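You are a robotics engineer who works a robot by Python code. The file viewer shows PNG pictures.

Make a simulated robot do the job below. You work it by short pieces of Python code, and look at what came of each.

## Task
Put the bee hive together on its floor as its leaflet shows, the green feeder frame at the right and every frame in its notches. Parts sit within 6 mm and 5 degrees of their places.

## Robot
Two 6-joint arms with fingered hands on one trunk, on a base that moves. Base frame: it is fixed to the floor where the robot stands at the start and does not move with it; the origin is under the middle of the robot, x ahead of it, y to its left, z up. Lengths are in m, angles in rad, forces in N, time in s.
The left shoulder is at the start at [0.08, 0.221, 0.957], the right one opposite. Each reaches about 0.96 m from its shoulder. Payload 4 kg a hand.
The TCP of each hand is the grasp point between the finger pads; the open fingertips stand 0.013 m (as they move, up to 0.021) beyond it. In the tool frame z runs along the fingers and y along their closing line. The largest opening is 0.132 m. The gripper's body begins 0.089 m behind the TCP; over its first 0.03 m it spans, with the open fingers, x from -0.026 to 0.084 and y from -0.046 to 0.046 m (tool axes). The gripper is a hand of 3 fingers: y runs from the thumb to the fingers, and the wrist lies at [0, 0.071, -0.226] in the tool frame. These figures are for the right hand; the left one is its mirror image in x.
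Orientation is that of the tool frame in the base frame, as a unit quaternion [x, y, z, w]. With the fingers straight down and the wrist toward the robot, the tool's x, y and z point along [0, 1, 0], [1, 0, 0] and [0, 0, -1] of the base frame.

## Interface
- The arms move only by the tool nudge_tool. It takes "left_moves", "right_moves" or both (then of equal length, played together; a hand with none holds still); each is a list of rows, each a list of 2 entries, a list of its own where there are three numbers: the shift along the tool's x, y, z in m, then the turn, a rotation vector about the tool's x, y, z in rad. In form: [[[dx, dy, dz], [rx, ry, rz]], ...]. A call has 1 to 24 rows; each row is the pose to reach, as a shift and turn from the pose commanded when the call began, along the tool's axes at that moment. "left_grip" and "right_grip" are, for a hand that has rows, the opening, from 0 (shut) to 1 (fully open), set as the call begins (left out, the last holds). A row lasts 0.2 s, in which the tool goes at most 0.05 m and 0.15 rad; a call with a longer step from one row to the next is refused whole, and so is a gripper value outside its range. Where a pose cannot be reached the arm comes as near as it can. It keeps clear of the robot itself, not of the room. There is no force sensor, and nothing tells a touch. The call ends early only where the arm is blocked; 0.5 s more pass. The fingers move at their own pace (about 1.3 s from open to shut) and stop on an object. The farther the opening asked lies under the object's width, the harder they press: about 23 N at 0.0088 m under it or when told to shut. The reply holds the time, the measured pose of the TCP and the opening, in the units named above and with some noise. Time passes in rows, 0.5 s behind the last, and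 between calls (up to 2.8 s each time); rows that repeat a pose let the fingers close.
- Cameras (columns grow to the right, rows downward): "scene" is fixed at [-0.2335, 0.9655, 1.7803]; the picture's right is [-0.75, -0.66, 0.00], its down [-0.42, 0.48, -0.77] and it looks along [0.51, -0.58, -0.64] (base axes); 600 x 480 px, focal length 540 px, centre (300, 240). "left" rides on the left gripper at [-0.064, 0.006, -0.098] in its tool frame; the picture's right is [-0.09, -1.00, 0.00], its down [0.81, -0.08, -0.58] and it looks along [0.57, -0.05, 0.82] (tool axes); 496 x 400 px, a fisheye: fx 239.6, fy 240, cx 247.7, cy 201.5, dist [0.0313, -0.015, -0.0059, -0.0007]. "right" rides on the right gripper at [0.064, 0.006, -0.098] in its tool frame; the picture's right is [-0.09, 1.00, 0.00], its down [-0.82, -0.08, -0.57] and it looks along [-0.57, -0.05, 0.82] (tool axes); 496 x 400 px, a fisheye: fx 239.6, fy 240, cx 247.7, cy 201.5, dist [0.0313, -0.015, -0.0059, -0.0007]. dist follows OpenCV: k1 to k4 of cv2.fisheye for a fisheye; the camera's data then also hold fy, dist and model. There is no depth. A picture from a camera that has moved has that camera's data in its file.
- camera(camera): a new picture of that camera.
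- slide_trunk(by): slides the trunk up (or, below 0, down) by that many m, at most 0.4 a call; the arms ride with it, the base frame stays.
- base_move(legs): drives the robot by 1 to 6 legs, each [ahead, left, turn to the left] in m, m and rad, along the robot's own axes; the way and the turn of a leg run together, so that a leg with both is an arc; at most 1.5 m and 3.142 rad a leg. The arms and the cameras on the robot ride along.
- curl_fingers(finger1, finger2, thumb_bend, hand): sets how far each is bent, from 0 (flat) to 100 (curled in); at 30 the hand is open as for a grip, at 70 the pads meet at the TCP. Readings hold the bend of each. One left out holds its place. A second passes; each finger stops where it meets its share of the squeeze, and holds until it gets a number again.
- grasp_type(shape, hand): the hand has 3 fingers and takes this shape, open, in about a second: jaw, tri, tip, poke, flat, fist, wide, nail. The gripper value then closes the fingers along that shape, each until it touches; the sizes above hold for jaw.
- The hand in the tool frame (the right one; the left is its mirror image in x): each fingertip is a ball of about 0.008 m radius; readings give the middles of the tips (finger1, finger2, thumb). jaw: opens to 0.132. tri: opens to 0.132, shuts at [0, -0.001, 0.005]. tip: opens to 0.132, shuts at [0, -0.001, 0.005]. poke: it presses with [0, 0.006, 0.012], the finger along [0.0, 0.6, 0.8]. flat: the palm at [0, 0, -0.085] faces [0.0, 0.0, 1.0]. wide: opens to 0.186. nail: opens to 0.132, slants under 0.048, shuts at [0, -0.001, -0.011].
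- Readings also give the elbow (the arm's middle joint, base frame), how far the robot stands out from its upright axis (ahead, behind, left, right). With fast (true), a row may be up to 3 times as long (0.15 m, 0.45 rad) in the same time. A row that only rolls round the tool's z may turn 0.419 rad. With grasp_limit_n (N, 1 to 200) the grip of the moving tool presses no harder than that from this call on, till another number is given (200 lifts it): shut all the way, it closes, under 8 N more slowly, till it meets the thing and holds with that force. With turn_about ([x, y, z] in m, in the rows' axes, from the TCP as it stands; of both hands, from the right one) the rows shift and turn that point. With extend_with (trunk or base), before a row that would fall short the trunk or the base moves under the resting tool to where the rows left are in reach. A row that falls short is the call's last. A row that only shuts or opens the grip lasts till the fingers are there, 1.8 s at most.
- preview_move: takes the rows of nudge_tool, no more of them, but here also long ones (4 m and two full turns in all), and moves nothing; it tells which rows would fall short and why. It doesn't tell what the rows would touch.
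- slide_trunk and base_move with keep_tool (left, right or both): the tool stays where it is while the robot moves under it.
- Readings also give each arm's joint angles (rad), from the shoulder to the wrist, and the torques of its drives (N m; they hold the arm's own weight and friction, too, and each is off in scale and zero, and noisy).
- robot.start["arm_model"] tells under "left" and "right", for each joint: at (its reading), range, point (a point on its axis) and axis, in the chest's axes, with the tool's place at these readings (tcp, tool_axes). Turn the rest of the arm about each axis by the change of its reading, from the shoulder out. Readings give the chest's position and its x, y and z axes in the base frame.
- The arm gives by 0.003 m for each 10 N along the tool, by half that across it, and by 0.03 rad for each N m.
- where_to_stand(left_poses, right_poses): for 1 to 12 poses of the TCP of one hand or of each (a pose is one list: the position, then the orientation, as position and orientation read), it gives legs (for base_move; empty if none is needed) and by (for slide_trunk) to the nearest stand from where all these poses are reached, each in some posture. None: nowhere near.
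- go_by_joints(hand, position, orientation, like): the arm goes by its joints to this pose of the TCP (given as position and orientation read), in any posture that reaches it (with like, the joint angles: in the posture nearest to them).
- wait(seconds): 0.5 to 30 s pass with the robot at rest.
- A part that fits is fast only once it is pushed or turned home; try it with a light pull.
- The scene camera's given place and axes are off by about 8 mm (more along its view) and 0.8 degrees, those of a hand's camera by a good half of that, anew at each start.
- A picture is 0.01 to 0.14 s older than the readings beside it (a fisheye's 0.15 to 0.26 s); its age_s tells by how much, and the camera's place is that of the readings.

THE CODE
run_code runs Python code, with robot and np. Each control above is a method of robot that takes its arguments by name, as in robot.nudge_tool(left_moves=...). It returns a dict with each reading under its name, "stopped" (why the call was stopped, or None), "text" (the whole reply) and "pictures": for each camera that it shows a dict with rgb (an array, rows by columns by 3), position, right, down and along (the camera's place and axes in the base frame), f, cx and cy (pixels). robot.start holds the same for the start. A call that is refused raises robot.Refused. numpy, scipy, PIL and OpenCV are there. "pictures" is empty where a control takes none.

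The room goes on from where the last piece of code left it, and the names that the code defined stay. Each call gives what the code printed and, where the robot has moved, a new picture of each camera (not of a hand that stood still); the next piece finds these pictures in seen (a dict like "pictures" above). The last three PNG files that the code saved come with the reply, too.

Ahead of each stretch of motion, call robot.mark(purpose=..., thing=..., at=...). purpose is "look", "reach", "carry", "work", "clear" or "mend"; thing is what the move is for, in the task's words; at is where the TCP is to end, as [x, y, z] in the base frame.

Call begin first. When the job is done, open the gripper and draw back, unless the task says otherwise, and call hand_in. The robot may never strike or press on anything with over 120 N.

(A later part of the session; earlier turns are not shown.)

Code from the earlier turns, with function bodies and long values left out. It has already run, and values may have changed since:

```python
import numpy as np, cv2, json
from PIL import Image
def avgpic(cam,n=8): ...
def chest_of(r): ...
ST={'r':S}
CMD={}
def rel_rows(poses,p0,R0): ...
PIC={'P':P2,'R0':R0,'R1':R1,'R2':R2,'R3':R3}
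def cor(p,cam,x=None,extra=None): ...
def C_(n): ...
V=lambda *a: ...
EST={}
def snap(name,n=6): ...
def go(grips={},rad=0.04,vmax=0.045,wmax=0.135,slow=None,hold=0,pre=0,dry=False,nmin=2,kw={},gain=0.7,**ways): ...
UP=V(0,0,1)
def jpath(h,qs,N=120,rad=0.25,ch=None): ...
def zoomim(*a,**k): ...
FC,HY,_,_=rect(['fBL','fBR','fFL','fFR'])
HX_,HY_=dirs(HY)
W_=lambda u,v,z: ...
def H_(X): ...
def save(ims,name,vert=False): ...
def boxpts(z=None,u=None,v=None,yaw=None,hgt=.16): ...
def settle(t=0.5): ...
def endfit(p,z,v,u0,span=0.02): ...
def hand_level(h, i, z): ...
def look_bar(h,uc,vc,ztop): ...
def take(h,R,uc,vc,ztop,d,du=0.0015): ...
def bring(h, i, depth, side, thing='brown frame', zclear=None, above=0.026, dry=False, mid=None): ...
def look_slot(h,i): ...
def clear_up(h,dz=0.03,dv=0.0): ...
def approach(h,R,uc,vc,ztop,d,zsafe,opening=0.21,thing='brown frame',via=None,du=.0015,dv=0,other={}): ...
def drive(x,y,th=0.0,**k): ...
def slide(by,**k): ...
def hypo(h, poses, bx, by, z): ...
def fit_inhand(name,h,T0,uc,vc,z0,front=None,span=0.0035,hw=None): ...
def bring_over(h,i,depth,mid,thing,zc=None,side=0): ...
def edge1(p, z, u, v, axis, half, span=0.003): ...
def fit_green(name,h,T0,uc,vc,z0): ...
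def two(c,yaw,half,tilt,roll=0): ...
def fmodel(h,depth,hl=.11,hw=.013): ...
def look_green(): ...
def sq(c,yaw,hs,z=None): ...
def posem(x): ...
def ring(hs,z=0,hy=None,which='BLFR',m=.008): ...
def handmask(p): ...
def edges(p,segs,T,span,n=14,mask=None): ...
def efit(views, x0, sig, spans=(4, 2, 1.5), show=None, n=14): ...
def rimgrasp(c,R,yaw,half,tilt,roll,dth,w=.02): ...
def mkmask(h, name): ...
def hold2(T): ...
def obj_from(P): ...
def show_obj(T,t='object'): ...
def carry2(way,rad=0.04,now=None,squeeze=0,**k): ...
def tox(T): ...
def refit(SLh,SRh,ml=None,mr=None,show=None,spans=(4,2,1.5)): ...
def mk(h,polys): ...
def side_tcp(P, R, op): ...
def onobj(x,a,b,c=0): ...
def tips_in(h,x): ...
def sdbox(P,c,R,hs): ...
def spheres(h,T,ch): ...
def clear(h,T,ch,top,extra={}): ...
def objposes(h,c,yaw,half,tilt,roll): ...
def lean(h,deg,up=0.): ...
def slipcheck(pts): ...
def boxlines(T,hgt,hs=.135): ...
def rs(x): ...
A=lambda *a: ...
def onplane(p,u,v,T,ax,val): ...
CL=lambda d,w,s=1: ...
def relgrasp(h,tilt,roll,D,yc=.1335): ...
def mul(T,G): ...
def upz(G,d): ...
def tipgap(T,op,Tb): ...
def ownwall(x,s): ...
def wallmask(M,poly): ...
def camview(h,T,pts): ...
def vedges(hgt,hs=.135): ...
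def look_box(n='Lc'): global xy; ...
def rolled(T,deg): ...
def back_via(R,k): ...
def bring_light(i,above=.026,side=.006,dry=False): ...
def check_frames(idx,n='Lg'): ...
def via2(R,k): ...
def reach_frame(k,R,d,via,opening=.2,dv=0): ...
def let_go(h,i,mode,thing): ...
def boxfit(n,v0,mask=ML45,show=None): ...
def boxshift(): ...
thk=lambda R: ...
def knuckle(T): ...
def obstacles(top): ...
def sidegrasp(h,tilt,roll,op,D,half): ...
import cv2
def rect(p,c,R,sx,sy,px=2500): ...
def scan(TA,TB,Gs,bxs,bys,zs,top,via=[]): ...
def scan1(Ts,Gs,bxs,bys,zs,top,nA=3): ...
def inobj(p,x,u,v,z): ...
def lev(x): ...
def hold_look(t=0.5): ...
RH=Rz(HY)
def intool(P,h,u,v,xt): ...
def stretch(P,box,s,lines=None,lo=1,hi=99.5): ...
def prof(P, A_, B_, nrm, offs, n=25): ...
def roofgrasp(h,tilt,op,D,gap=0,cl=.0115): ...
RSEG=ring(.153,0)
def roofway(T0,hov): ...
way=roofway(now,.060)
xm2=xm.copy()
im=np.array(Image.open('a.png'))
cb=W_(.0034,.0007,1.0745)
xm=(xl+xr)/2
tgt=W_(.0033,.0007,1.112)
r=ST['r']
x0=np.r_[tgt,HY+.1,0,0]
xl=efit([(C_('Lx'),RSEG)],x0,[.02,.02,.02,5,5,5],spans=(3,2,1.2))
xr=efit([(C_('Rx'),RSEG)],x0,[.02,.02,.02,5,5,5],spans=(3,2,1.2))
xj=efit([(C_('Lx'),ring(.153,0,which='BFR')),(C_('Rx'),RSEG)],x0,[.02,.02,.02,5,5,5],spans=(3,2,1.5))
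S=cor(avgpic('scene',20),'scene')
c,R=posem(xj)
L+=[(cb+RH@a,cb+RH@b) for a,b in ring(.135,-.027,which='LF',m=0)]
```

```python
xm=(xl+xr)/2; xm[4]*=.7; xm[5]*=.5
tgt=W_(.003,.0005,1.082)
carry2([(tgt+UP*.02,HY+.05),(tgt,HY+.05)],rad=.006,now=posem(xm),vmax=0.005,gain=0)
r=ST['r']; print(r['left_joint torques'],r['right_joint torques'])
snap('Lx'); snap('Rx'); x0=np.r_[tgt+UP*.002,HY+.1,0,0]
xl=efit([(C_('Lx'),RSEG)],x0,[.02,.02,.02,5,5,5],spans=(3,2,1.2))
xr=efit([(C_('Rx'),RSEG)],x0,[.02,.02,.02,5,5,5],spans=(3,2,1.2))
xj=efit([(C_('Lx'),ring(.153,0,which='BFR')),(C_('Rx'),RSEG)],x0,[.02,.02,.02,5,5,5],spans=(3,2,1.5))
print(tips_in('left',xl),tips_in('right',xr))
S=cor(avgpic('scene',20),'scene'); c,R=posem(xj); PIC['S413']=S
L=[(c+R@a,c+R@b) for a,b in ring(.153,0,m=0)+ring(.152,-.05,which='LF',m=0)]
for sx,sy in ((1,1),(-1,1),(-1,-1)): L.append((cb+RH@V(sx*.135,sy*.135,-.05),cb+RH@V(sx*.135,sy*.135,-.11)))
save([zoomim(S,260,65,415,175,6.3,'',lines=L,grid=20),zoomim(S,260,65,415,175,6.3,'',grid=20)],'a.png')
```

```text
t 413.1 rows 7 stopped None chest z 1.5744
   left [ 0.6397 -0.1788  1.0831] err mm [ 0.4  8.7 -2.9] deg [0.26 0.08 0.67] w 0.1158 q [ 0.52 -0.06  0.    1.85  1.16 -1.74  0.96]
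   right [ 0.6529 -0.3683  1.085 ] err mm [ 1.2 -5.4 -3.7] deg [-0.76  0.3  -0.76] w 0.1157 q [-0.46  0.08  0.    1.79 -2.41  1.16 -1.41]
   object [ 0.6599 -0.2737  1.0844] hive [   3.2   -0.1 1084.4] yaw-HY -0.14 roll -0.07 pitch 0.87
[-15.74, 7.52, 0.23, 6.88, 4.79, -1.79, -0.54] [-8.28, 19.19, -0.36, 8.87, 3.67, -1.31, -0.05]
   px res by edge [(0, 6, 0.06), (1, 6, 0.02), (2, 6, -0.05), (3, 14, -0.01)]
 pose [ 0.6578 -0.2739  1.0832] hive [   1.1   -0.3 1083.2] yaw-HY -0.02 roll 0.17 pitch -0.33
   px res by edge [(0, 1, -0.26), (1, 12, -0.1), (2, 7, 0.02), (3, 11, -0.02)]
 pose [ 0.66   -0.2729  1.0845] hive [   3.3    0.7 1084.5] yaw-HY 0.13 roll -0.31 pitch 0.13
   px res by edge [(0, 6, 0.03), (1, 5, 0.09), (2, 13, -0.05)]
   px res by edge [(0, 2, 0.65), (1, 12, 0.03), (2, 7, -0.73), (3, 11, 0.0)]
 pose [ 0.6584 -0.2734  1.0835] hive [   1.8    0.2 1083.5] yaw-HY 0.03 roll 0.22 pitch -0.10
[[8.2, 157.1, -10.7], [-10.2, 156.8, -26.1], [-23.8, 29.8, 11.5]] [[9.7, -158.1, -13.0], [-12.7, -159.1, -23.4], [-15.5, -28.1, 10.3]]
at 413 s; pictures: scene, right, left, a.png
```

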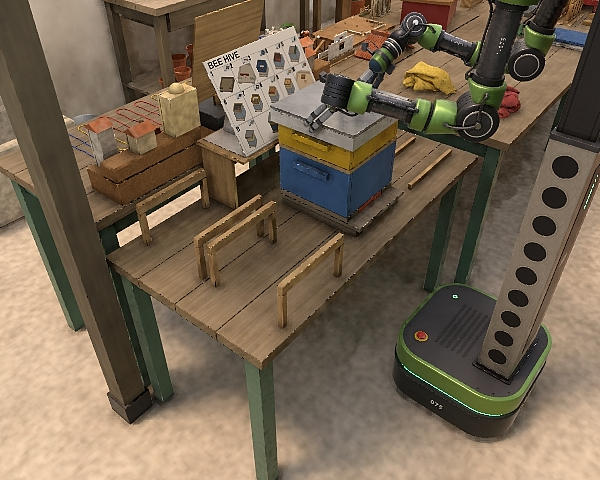

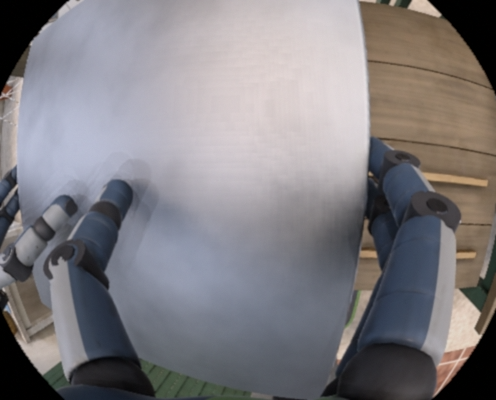

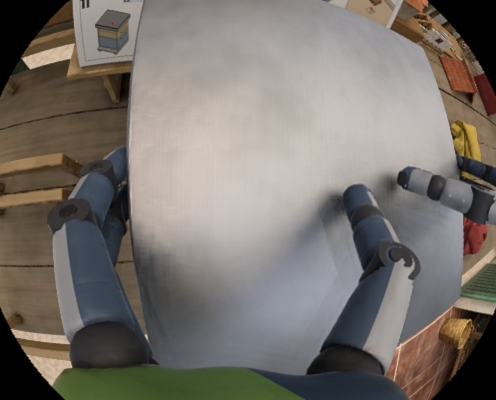

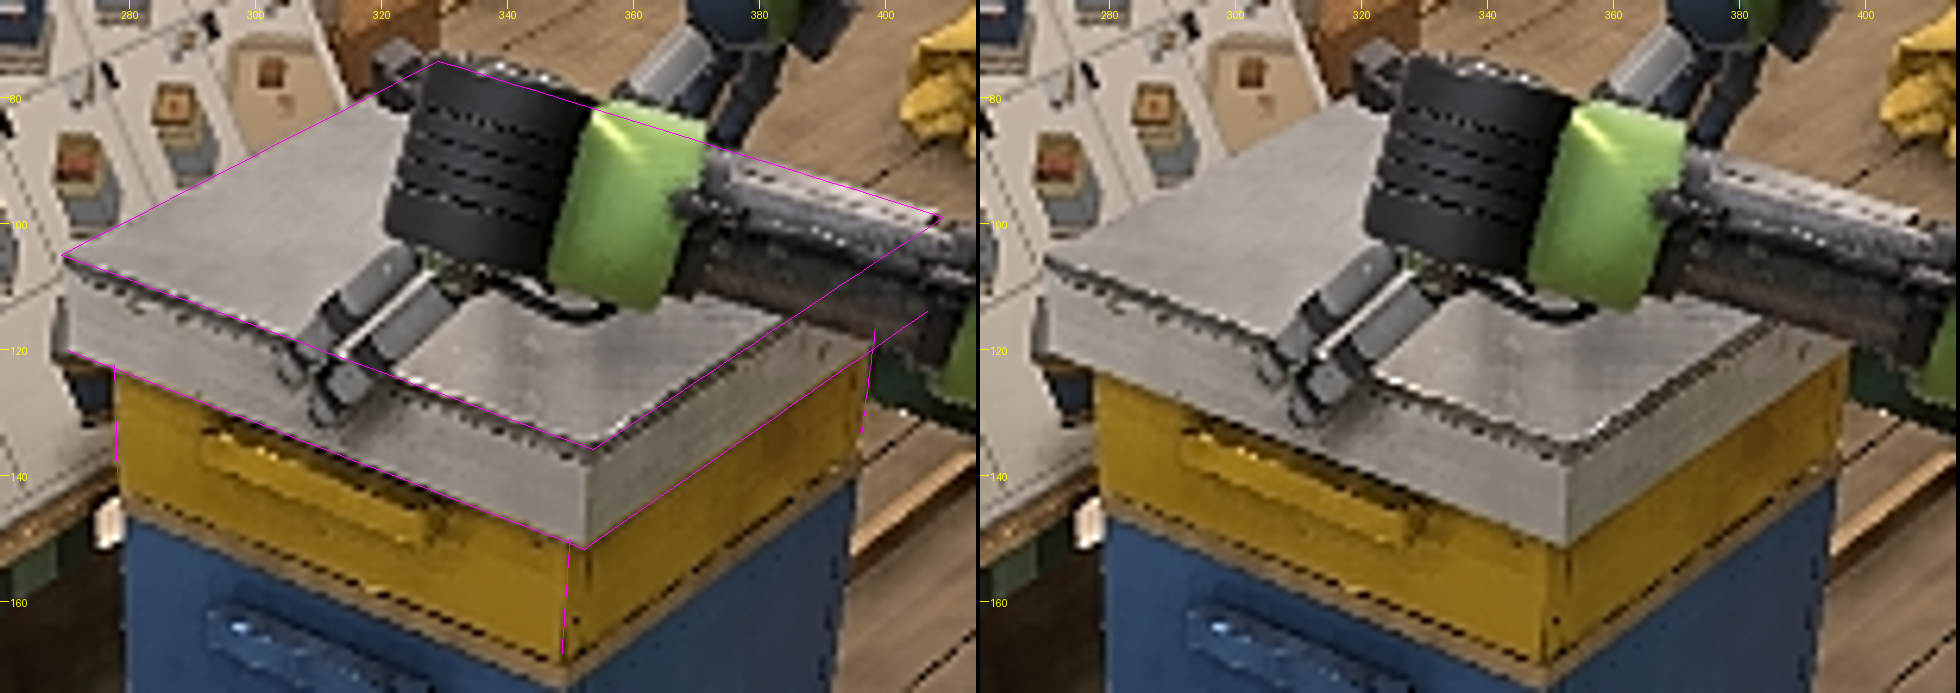

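```python
robot.mark(purpose='clear',thing='roof',at=[float(v) for v in (CMD['left'][0]+HY_*.022+UP*.045).round(3)])
w={h:[(CMD[h][0]+HY_*s*.021-UP*.001,CMD[h][1]),(CMD[h][0]+HY_*s*.023+UP*.045,CMD[h][1])] for h,s in (('left',1),('right',-1))}
go(**w,rad=.003,grips={'left':.96,'right':.96},slow=lambda h,i,p:.0045 if i<41 else .02,gain=1.0)
snap('Lx'); snap('Rx')
xl=efit([(C_('Lx'),RSEG)],x0,[.02,.02,.02,5,2,2],spans=(6,3,2,1.2),show=950); im=np.array(Image.open('a.png'))
xr=efit([(C_('Rx'),RSEG)],x0,[.02,.02,.02,5,2,2],spans=(6,3,2,1.2),show=950); save([im,np.array(Image.open('a.png'))],'a.png')
S=cor(avgpic('scene',20),'scene'); c,R=posem(np.r_[W_(.0025,.0005,1.0845),HY,0,0])
L=[(c+R@a,c+R@b) for a,b in ring(.153,0,m=0)+ring(.152,-.05,which='LF',m=0)]
for sx,sy in ((1,1),(-1,1),(-1,-1)): L.append((cb+RH@V(sx*.135,sy*.135,-.05),cb+RH@V(sx*.135,sy*.135,-.11)))
save([zoomim(S,260,65,415,175,6.3,'',lines=L,grid=20),zoomim(S,260,65,415,175,6.3,'',grid=20)],'b.png')
```

```text
t 416.0 rows 9 stopped None chest z 1.5751
   left [ 0.6373 -0.1631  1.13  ] err mm [-1.3  1.4 -1. ] deg [-0.3  -0.07 -0.09] w 0.1261 q [ 0.57 -0.01  0.    1.93  1.21 -1.84  1.06]
   right [ 0.6525 -0.3836  1.1311] err mm [ 0.   2.3 -2.6] deg [-0.07  0.13 -0.27] w 0.1264 q [-0.42  0.09  0.    1.91 -2.4   1.29 -1.36]
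   px res by edge [(0, 14, 0.15), (1, 11, -0.01), (2, 9, -0.06), (3, 13, -0.04)]
 pose [ 0.6599 -0.2748  1.0848] hive [   3.2   -1.2 1084.8] yaw-HY -0.27 roll 0.40 pitch -0.11
   px res by edge [(0, 4, 0.17), (1, 12, 0.42), (2, 9, -0.09), (3, 11, -0.01)]
 pose [ 0.6625 -0.2724  1.086 ] hive [   5.9    1.  1086. ] yaw-HY 0.24 roll -0.80 pitch 0.33
at 416 s; pictures: scene, right, left, a.png, b.png
```

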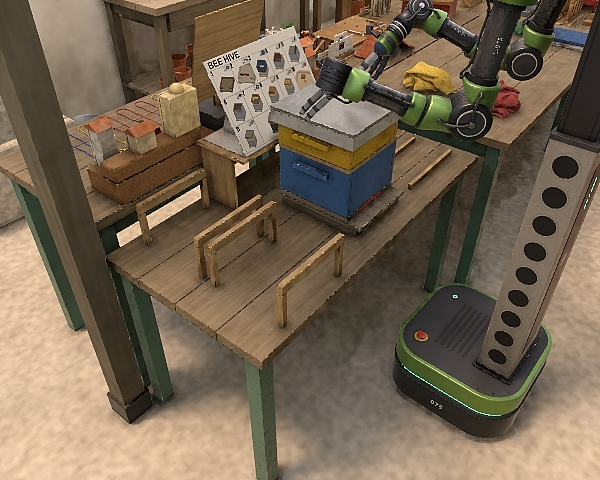

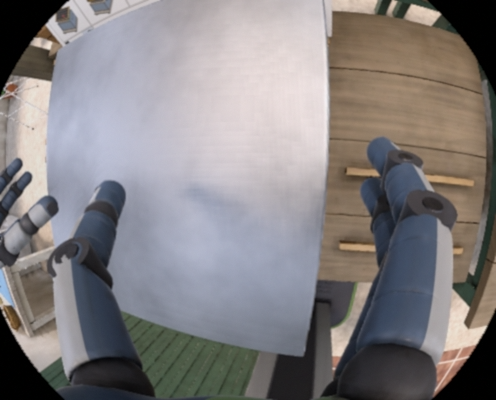

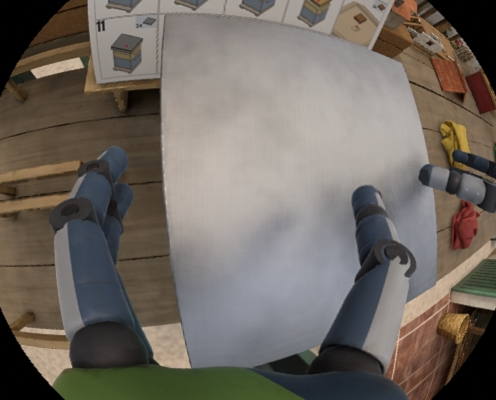

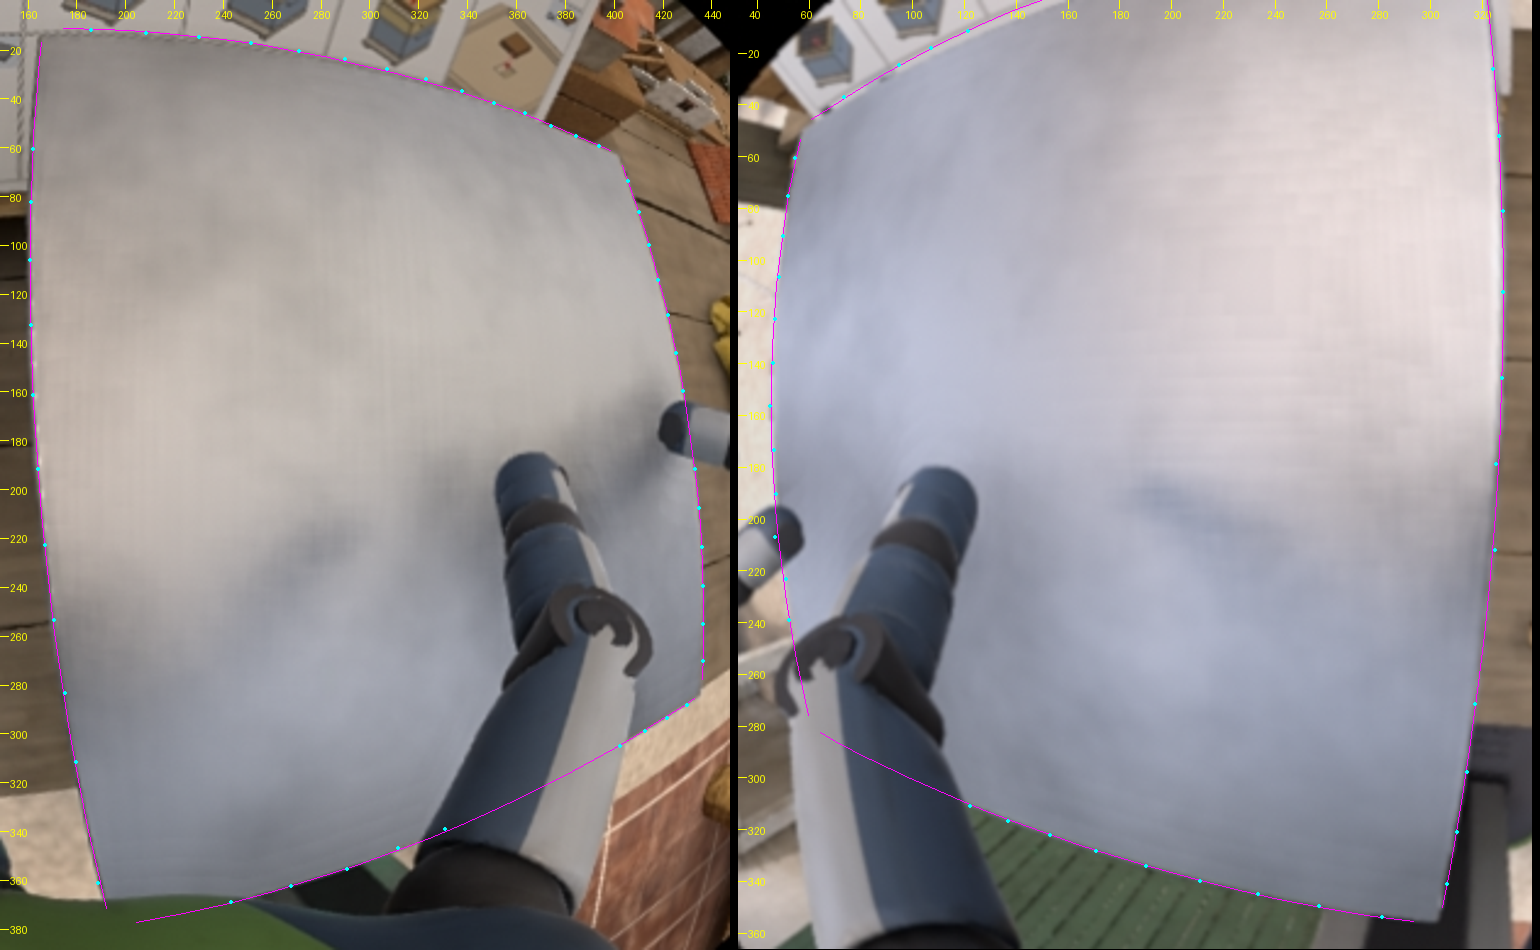

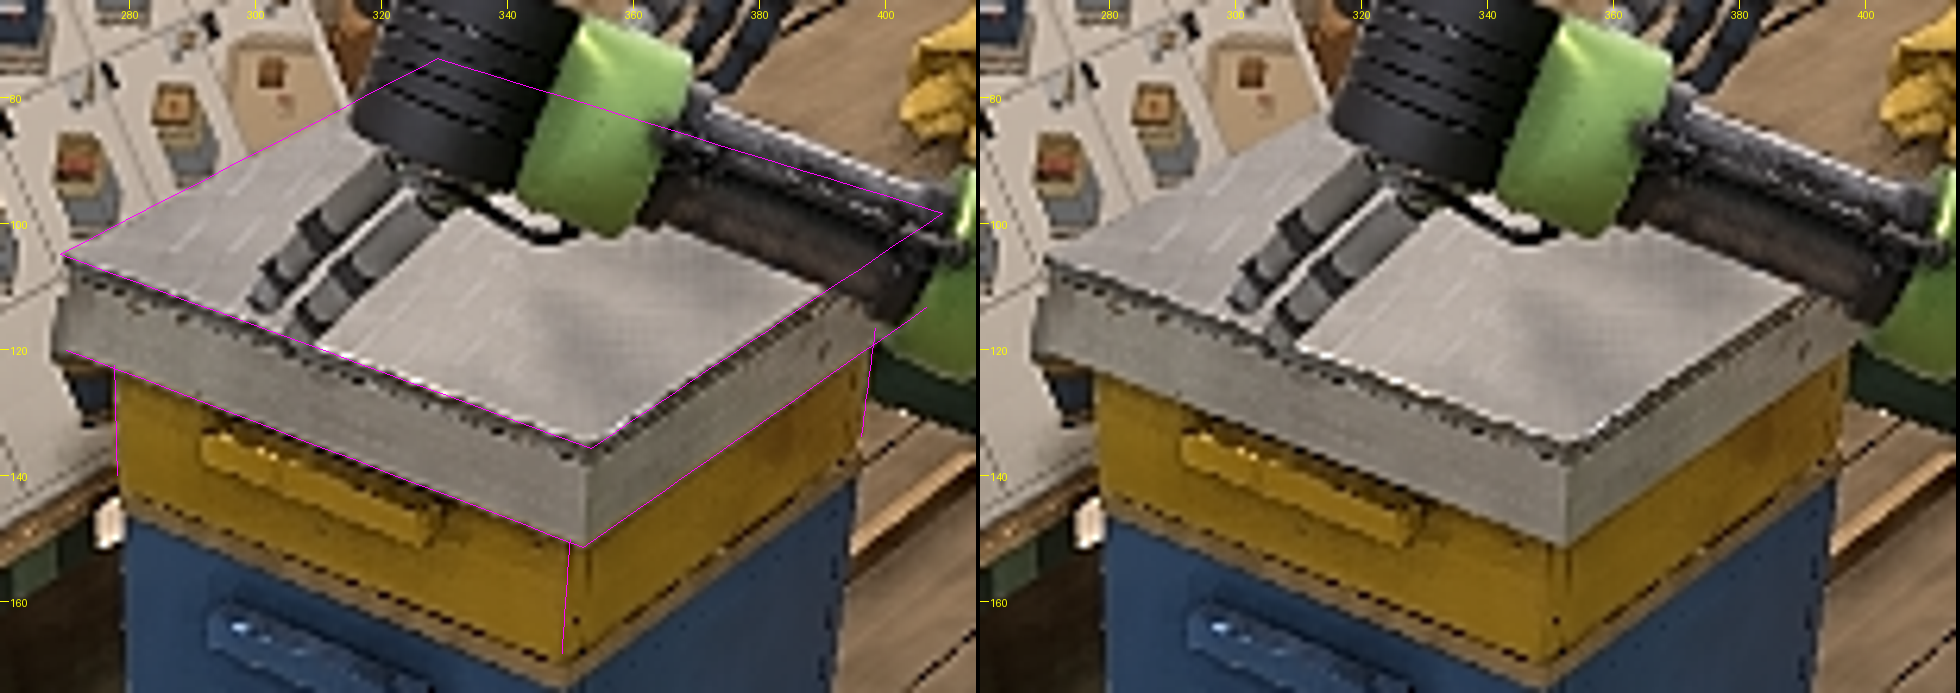

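```python
ch=chest_of(ST['r'])
QE={'left':np.array([.72,-.48,0,2.38,1.2,-1.75,1.06]),'right':np.array([.15,-.42,0,2.36,-2.3,1.4,-1.6])}
paths={h:jpath(h,[np.array(ST['r'][h+'_joint angles']),QE[h]]) for h in QE}
rows=go(**paths,dry=True); ROOF=(W_(.003,0,1.06),RH,V(.153,.153,.025))
for i in range(len(rows['left'])):
    o=[]
    for h in QE:
        p_,R_=rows[h][i]; k=np.array([p_+R_@V(*t) for t in ((.012,.074,.005),(-.012,.074,.005),(0,-.075,.004))]); o+=[p_.round(3),round(float((sdbox(k,*ROOF)-.008).min()),3),clear(h,rows[h][i],ch,1.085,{'roof':ROOF})['roof']]
    print(i,o)
```

```text
check left min margin 0.17 at 0/7 lowest elbow [ 0.1959 -0.2377  1.1985]
 check right min margin 0.21 at 6/7 lowest elbow [ 0.2051 -0.6766  1.1983]
rows 7 left hand would fall short: row 7 (row 7: the arm would meet the robot's body; short by 0.01 m and 0.017 rad; the last pose is in reach with the trunk moved by -0.5 m; with extend_with the robot looks for a place from which the rows are in reach)
0 [array([ 0.626, -0.166,  1.131]), 0.022, 0.085, array([ 0.649, -0.409,  1.129]), 0.048, 0.099]
1 [array([ 0.606, -0.169,  1.13 ]), 0.02, 0.084, array([ 0.642, -0.451,  1.123]), 0.041, 0.1]
2 [array([ 0.585, -0.174,  1.131]), 0.017, 0.085, array([ 0.629, -0.494,  1.118]), 0.036, 0.113]
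3 [array([ 0.564, -0.18 ,  1.134]), 0.016, 0.089, array([ 0.61 , -0.535,  1.115]), 0.044, 0.134]
4 [array([ 0.541, -0.188,  1.14 ]), 0.019, 0.099, array([ 0.587, -0.574,  1.116]), 0.074, 0.158]
5 [array([ 0.518, -0.196,  1.149]), 0.027, 0.115, array([ 0.559, -0.607,  1.12 ]), 0.105, 0.184]
6 [array([ 0.506, -0.201,  1.156]), 0.034, 0.126, array([ 0.542, -0.624,  1.123]), 0.122, 0.199]
at 416 s; pictures: scene
```

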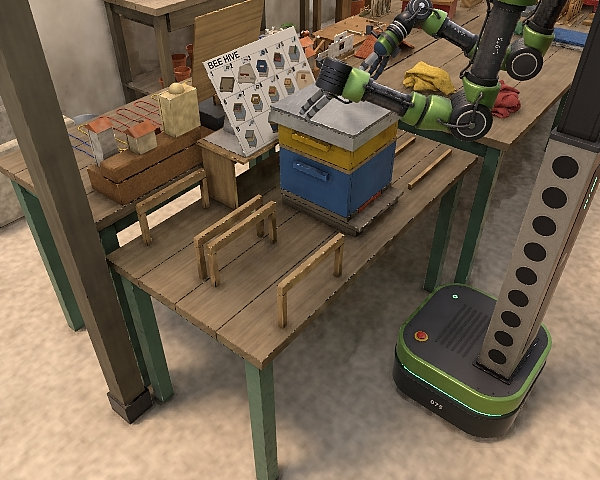

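```python
QE={'left':np.array([1.08,-.08,0,2.15,1.35,-1.75,1.0]),'right':np.array([.2,-.3,0,2.32,-2.3,1.45,-1.6])}
paths={h:jpath(h,[np.array(ST['r'][h+'_joint angles']),QE[h]]) for h in QE}
rows=go(**paths,dry=True); worst=9
for i in range(len(rows['left'])):
    o=[]
    for h in QE:
        p_,R_=rows[h][i]; k=np.array([p_+R_@V(*t) for t in ((.012,.074,.005),(-.012,.074,.005),(0,-.075,.004))]); d=float((sdbox(k,*ROOF)-.008).min()); worst=min(worst,d); o+=[p_.round(3),round(d,3),clear(h,rows[h][i],ch,1.085,{'roof':ROOF})['roof']]
    print(i,o)
txt=robot.preview_move(**{h+'_moves':rel_rows(rows[h],*CMD[h]) for h in rows})['text']
if worst>.015 and 'every row is in reach' in txt:
    robot.mark(purpose='clear',thing='roof',at=[float(v) for v in rows['left'][-1][0].round(3)])
    go(**paths,grips={'left':1.0,'right':1.0})
    PIC['Send']=S=cor(avgpic('scene',24),'scene')
    Image.fromarray(S['rgb']).resize((1500,1200),Image.LANCZOS).save('s.png')
```

```text
check left min margin 0.17 at 0/7 lowest elbow [ 0.203  -0.2283  1.1986]
 check right min margin 0.25 at 6/7 lowest elbow [ 0.1968 -0.6776  1.1983]
rows 7 every row is in reach
0 [array([ 0.635, -0.149,  1.139]), 0.041, 0.091, array([ 0.653, -0.41 ,  1.132]), 0.05, 0.102]
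1 [array([ 0.629, -0.12 ,  1.152]), 0.073, 0.104, array([ 0.652, -0.454,  1.13 ]), 0.049, 0.108]
2 [array([ 0.62 , -0.09 ,  1.166]), 0.087, 0.12, array([ 0.647, -0.5  ,  1.129]), 0.047, 0.125]
3 [array([ 0.608, -0.059,  1.181]), 0.102, 0.139, array([ 0.636, -0.545,  1.13 ]), 0.063, 0.15]
4 [array([ 0.592, -0.027,  1.198]), 0.12, 0.16, array([ 0.619, -0.588,  1.133]), 0.096, 0.179]
5 [array([0.573, 0.004, 1.215]), 0.145, 0.183, array([ 0.598, -0.627,  1.138]), 0.132, 0.208]
6 [array([0.56 , 0.021, 1.226]), 0.162, 0.197, array([ 0.584, -0.647,  1.142]), 0.152, 0.223]
t 417.9 rows 7 stopped None chest z 1.5743
   left [0.562  0.0217 1.2246] err mm [ 1.9  1.  -1. ] deg [-0.05 -0.06 -0.05] w 0.1312 q [ 1.08 -0.08  0.    2.15  1.35 -1.75  1.  ]
   right [ 0.5848 -0.6488  1.1426] err mm [ 0.4 -1.3  0.4] deg [-0.04 -0.19  0.41] w 0.1321 q [ 0.21 -0.3   0.    2.32 -2.29  1.46 -1.61]
at 418 s; pictures: scene, right, left, s.png
```

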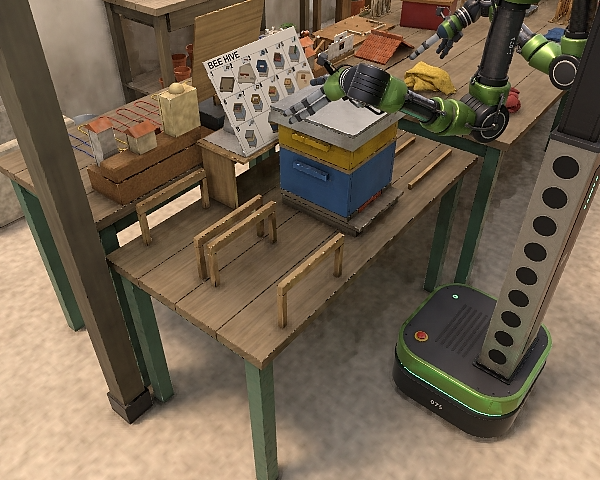

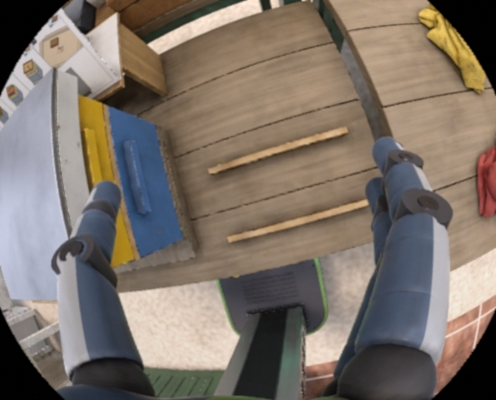

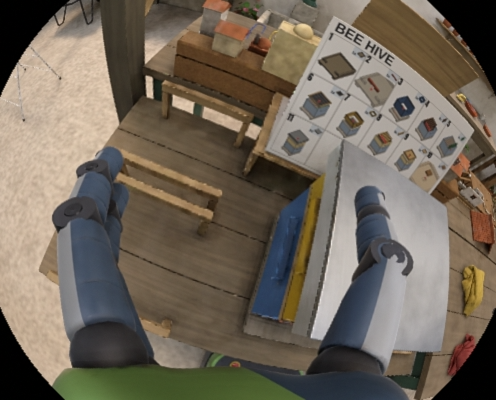

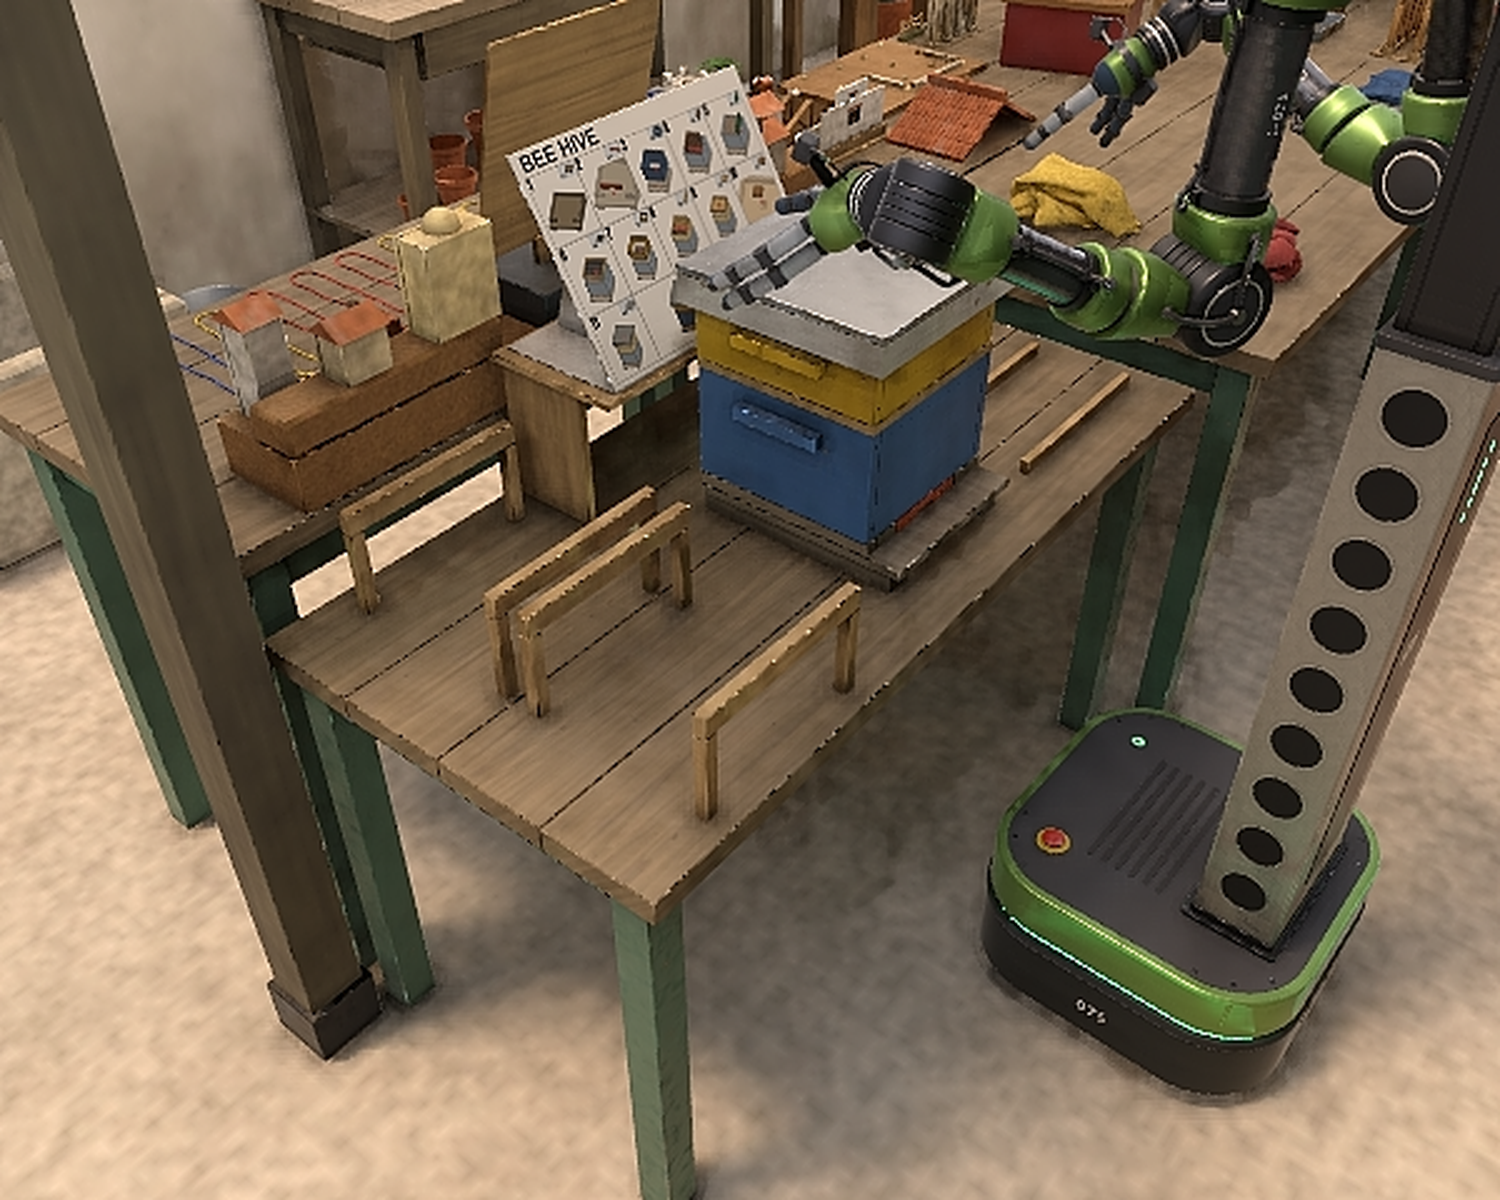

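```python
snap('Lend',10); snap('Rend',10)
xe=efit([(C_('Lend'),ring(.153,0,which='BFR'))],np.r_[W_(.003,0,1.0845),HY,0,0],[.02,.02,.003,5,.5,.5],spans=(4,2,1.5))
def g(P,b): return cv2.GaussianBlur(P['rgb'][b[1]:b[3],b[0]:b[2]].astype(np.float32).mean(2),(0,0),.7)
for nm,b in (('yellow/excluder corner',(335,158,365,178)),('yellow left end',(274,130,292,152)),('blue cleat',(288,157,334,186)),('floor front',(345,195,400,238)),('entrance block',(355,188,388,214))):
    W2=np.eye(2,3,dtype=np.float32); cc_,W2=cv2.findTransformECC(g(PIC['S340'],b),g(S,b),W2,cv2.MOTION_TRANSLATION); print(nm,'shift px',W2[:,2].round(2),'corr %.2f'%cc_)
L=[(W_(.003,0,1.0845)+RH@a,W_(.003,0,1.0845)+RH@b_) for a,b_ in ring(.153,0,m=0)]
for sx,sy in ((1,1),(-1,1),(-1,-1),(1,-1)): L.append((W_(sx*.135,sy*.135,1.03),W_(sx*.135,sy*.135,.77)))
save([zoomim(C_('Lend'),230,130,460,360,3.6,'',lines=L,grid=0),zoomim(C_('Rend'),0,55,230,310,3.3,'',lines=L,grid=0)],'a.png')
save([zoomim(S,260,85,415,245,6,'',grid=0)],'b.png')
```

```text
px res by edge [(0, 12, 0.01), (1, 11, -0.06), (2, 14, -0.01)]
 pose [ 0.6617 -0.2699  1.0827] hive [   5.2    3.6 1082.7] yaw-HY -0.10 roll 0.06 pitch -0.06
yellow/excluder corner shift px [-0.04  0.27] corr 0.92
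yellow left end shift px [ 0.04 -0.27] corr 0.93
blue cleat shift px [ 0.08 -0.09] corr 0.95
floor front shift px [-0.08  0.  ] corr 0.98
entrance block shift px [0.19 0.01] corr 0.97
at 418 s; pictures: a.png, b.png
```

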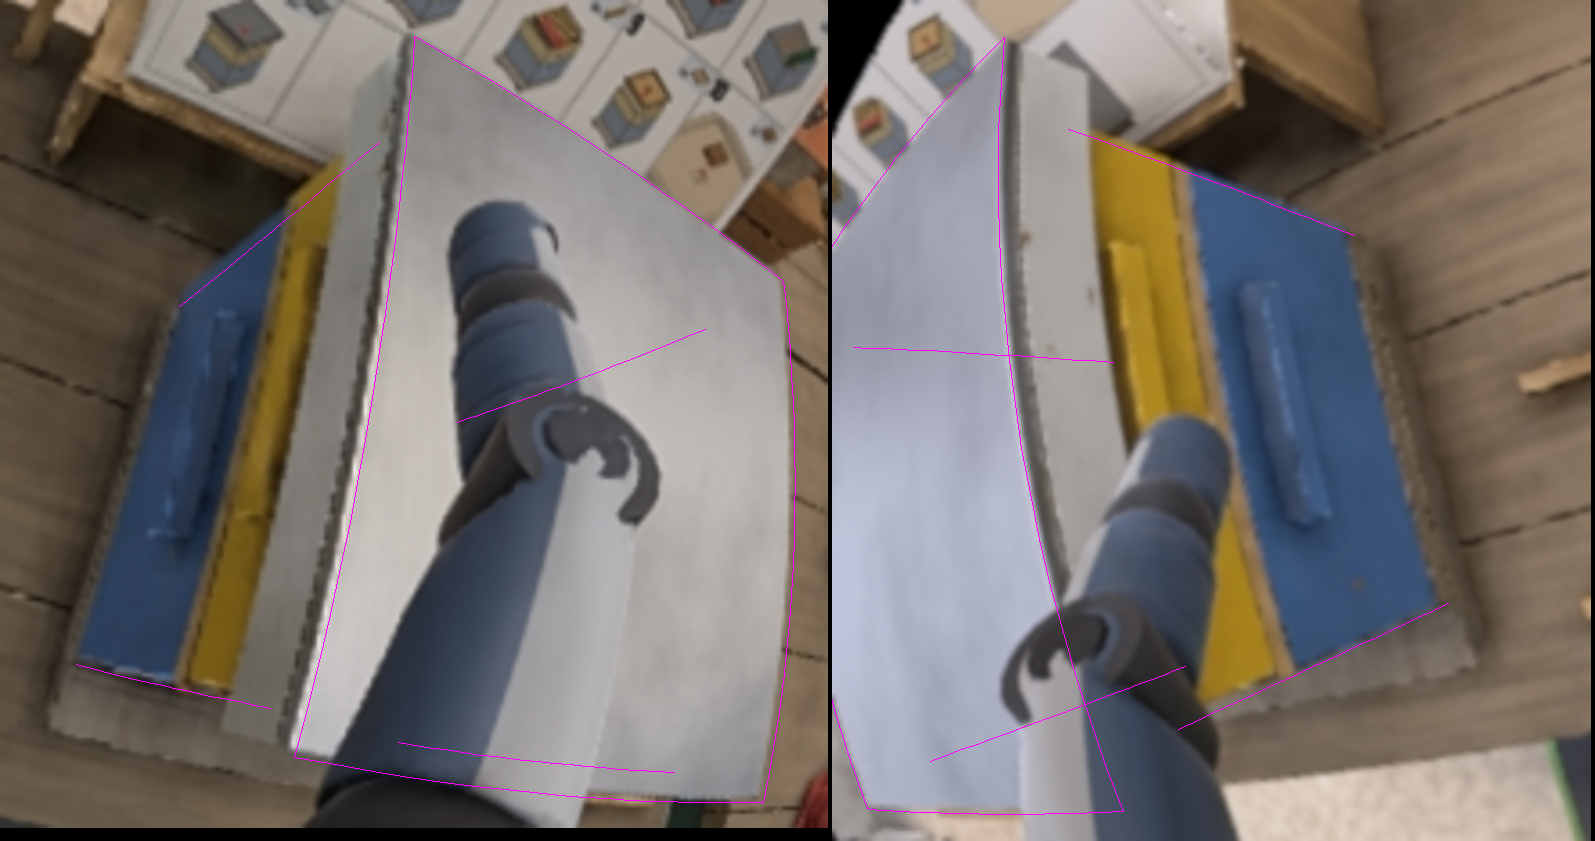

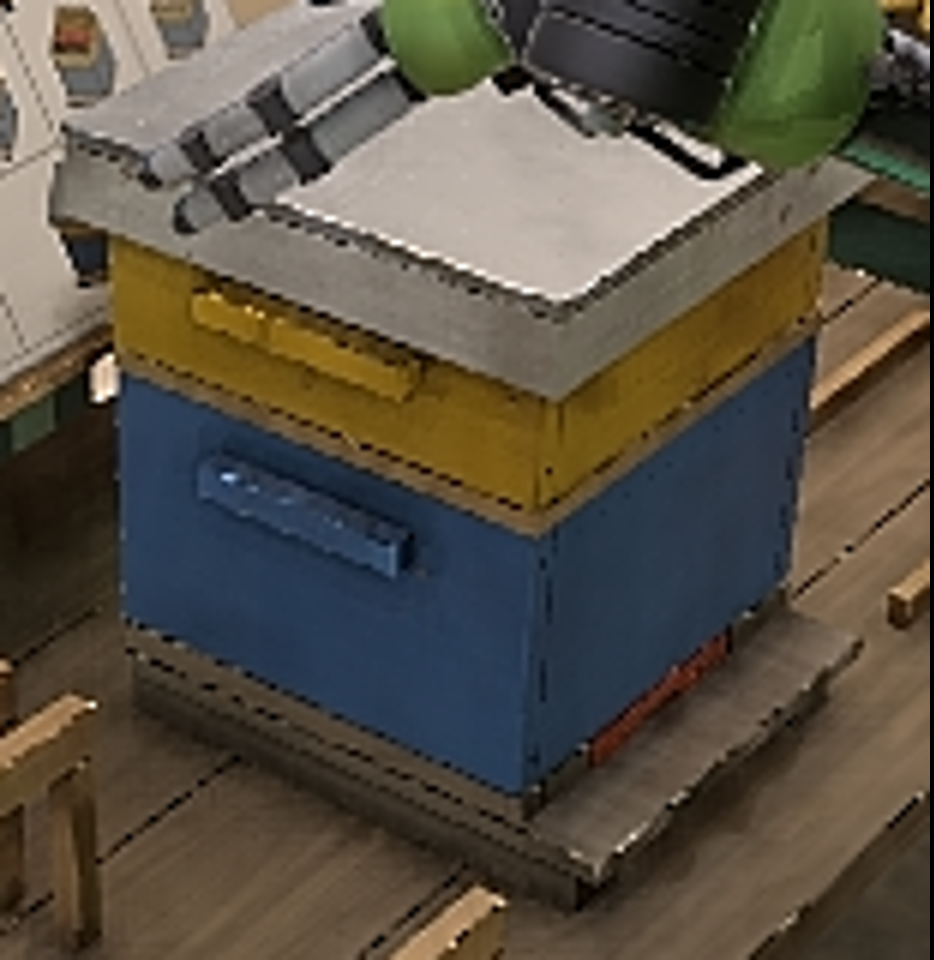

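```python
settle(); snap('Lend',10); snap('Rend',10)
x0=np.r_[W_(.003,0,1.0845),HY,0,0]
xe=efit([(C_('Lend'),ring(.153,0,which='BFR'))],x0,[.02,.02,.003,5,.5,.5],spans=(4,2,1.5))
xf=efit([(C_('Rend'),ring(.153,0,which='BF')+ring(.152,-.05,which='R'))],x0,[.02,.02,.003,5,.5,.5],spans=(4,2,1.5))
xs=efit([(S,ring(.152,-.05,which='LF'))],x0,[.02,.02,.0003,5,.1,.1],spans=(2,1.5))
L=[(W_(.003,0,1.0845)+RH@a,W_(.003,0,1.0845)+RH@b_) for a,b_ in ring(.153,0,m=0)+ring(.152,-.05,m=0,which='LR')]
for sx,sy in ((1,1),(-1,1),(-1,-1),(1,-1)): L.append((W_(.003+sx*.135,sy*.135,1.03),W_(.003+sx*.135,sy*.135,.77)))
save([zoomim(C_('Lend'),230,130,460,360,4,'',lines=L,grid=0),zoomim(C_('Rend'),0,55,230,310,3.7,'',lines=L,grid=0)],'a.png')
```

```text
px res by edge [(0, 13, 0.01), (1, 12, -0.04), (2, 14, -0.01)]
 pose [ 0.6602 -0.2736  1.0834] hive [   3.5   -0.1 1083.4] yaw-HY -0.27 roll 0.01 pitch -0.07
   px res by edge [(0, 7, -0.06), (1, 6, -0.02), (2, 9, 0.02)]
 pose [ 0.6591 -0.2723  1.0833] hive [   2.5    1.3 1083.3] yaw-HY -0.24 roll -0.04 pitch 0.02
   px res by edge [(0, 14, 0.0), (1, 14, 0.01)]
 pose [ 0.6589 -0.2731  1.0845] hive [   2.3    0.6 1084.5] yaw-HY 0.02 roll 0.00 pitch 0.00
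at 418 s; pictures: scene, a.png
```

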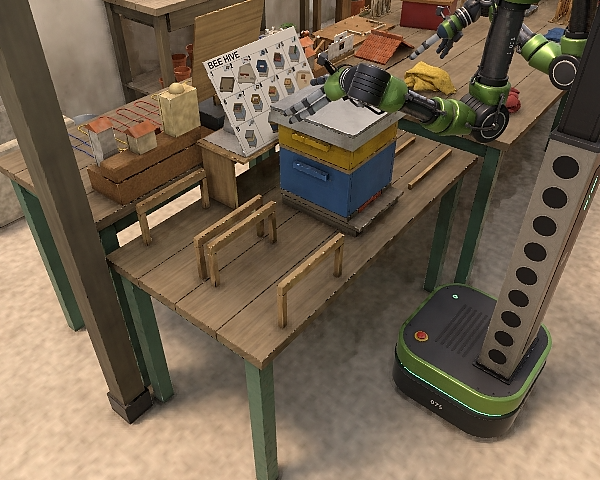

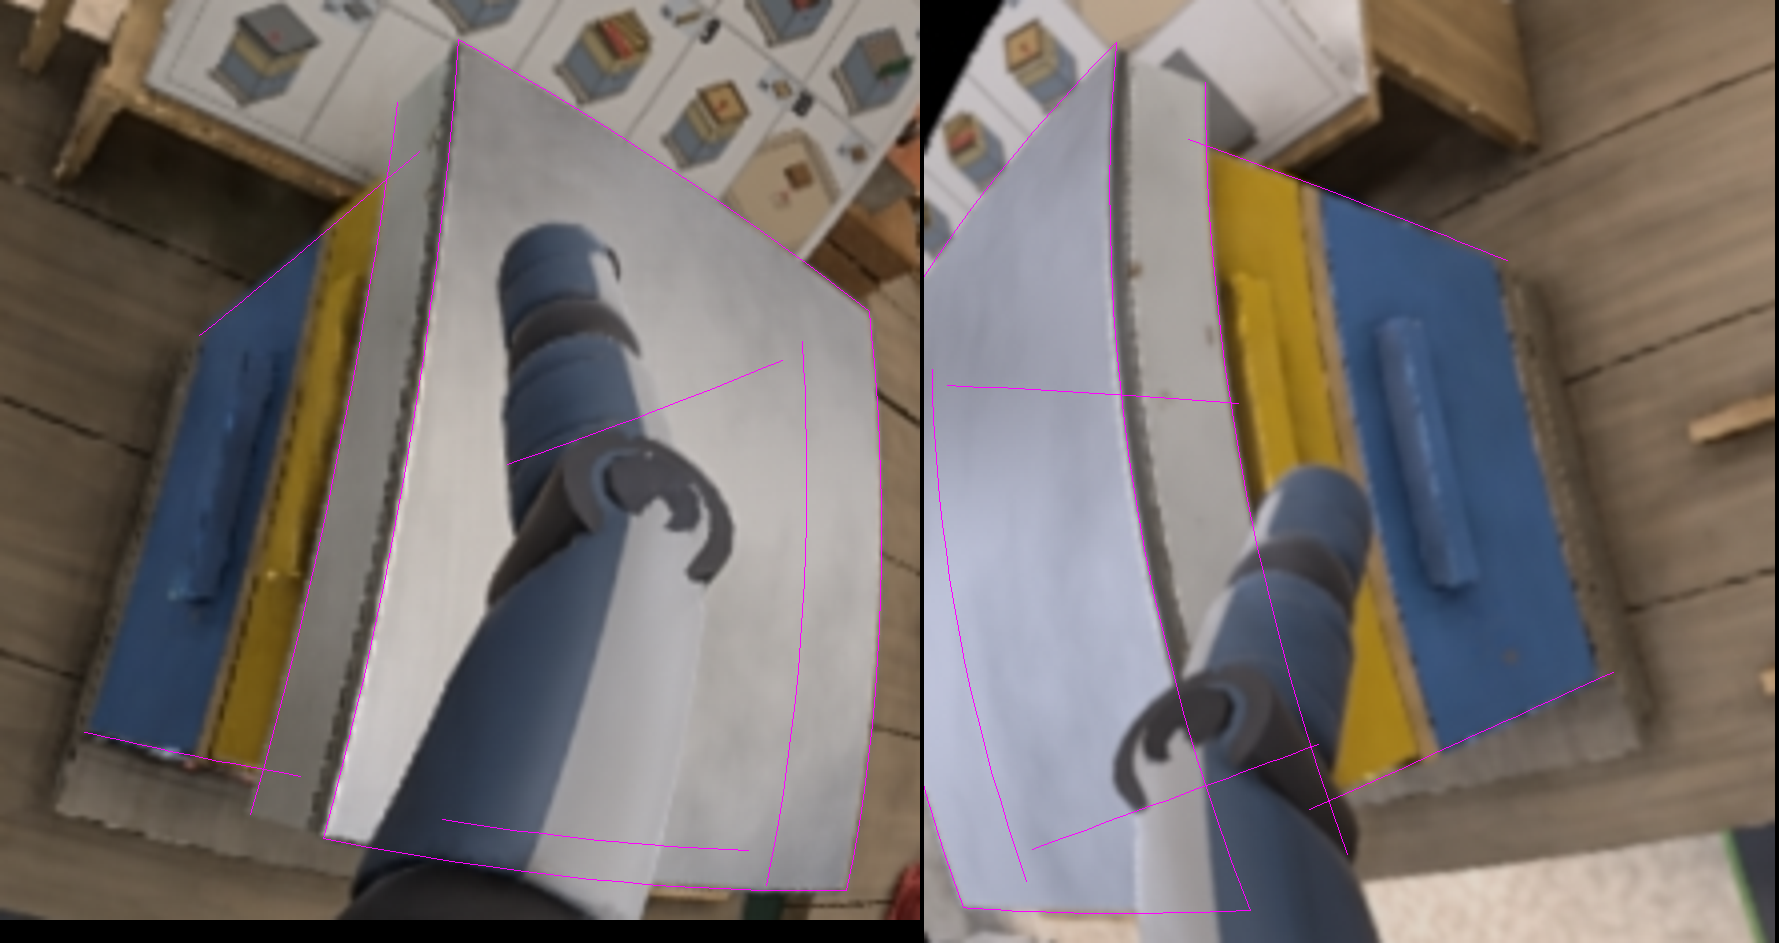

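Request:
hand_in()

```text
Handed in.
```

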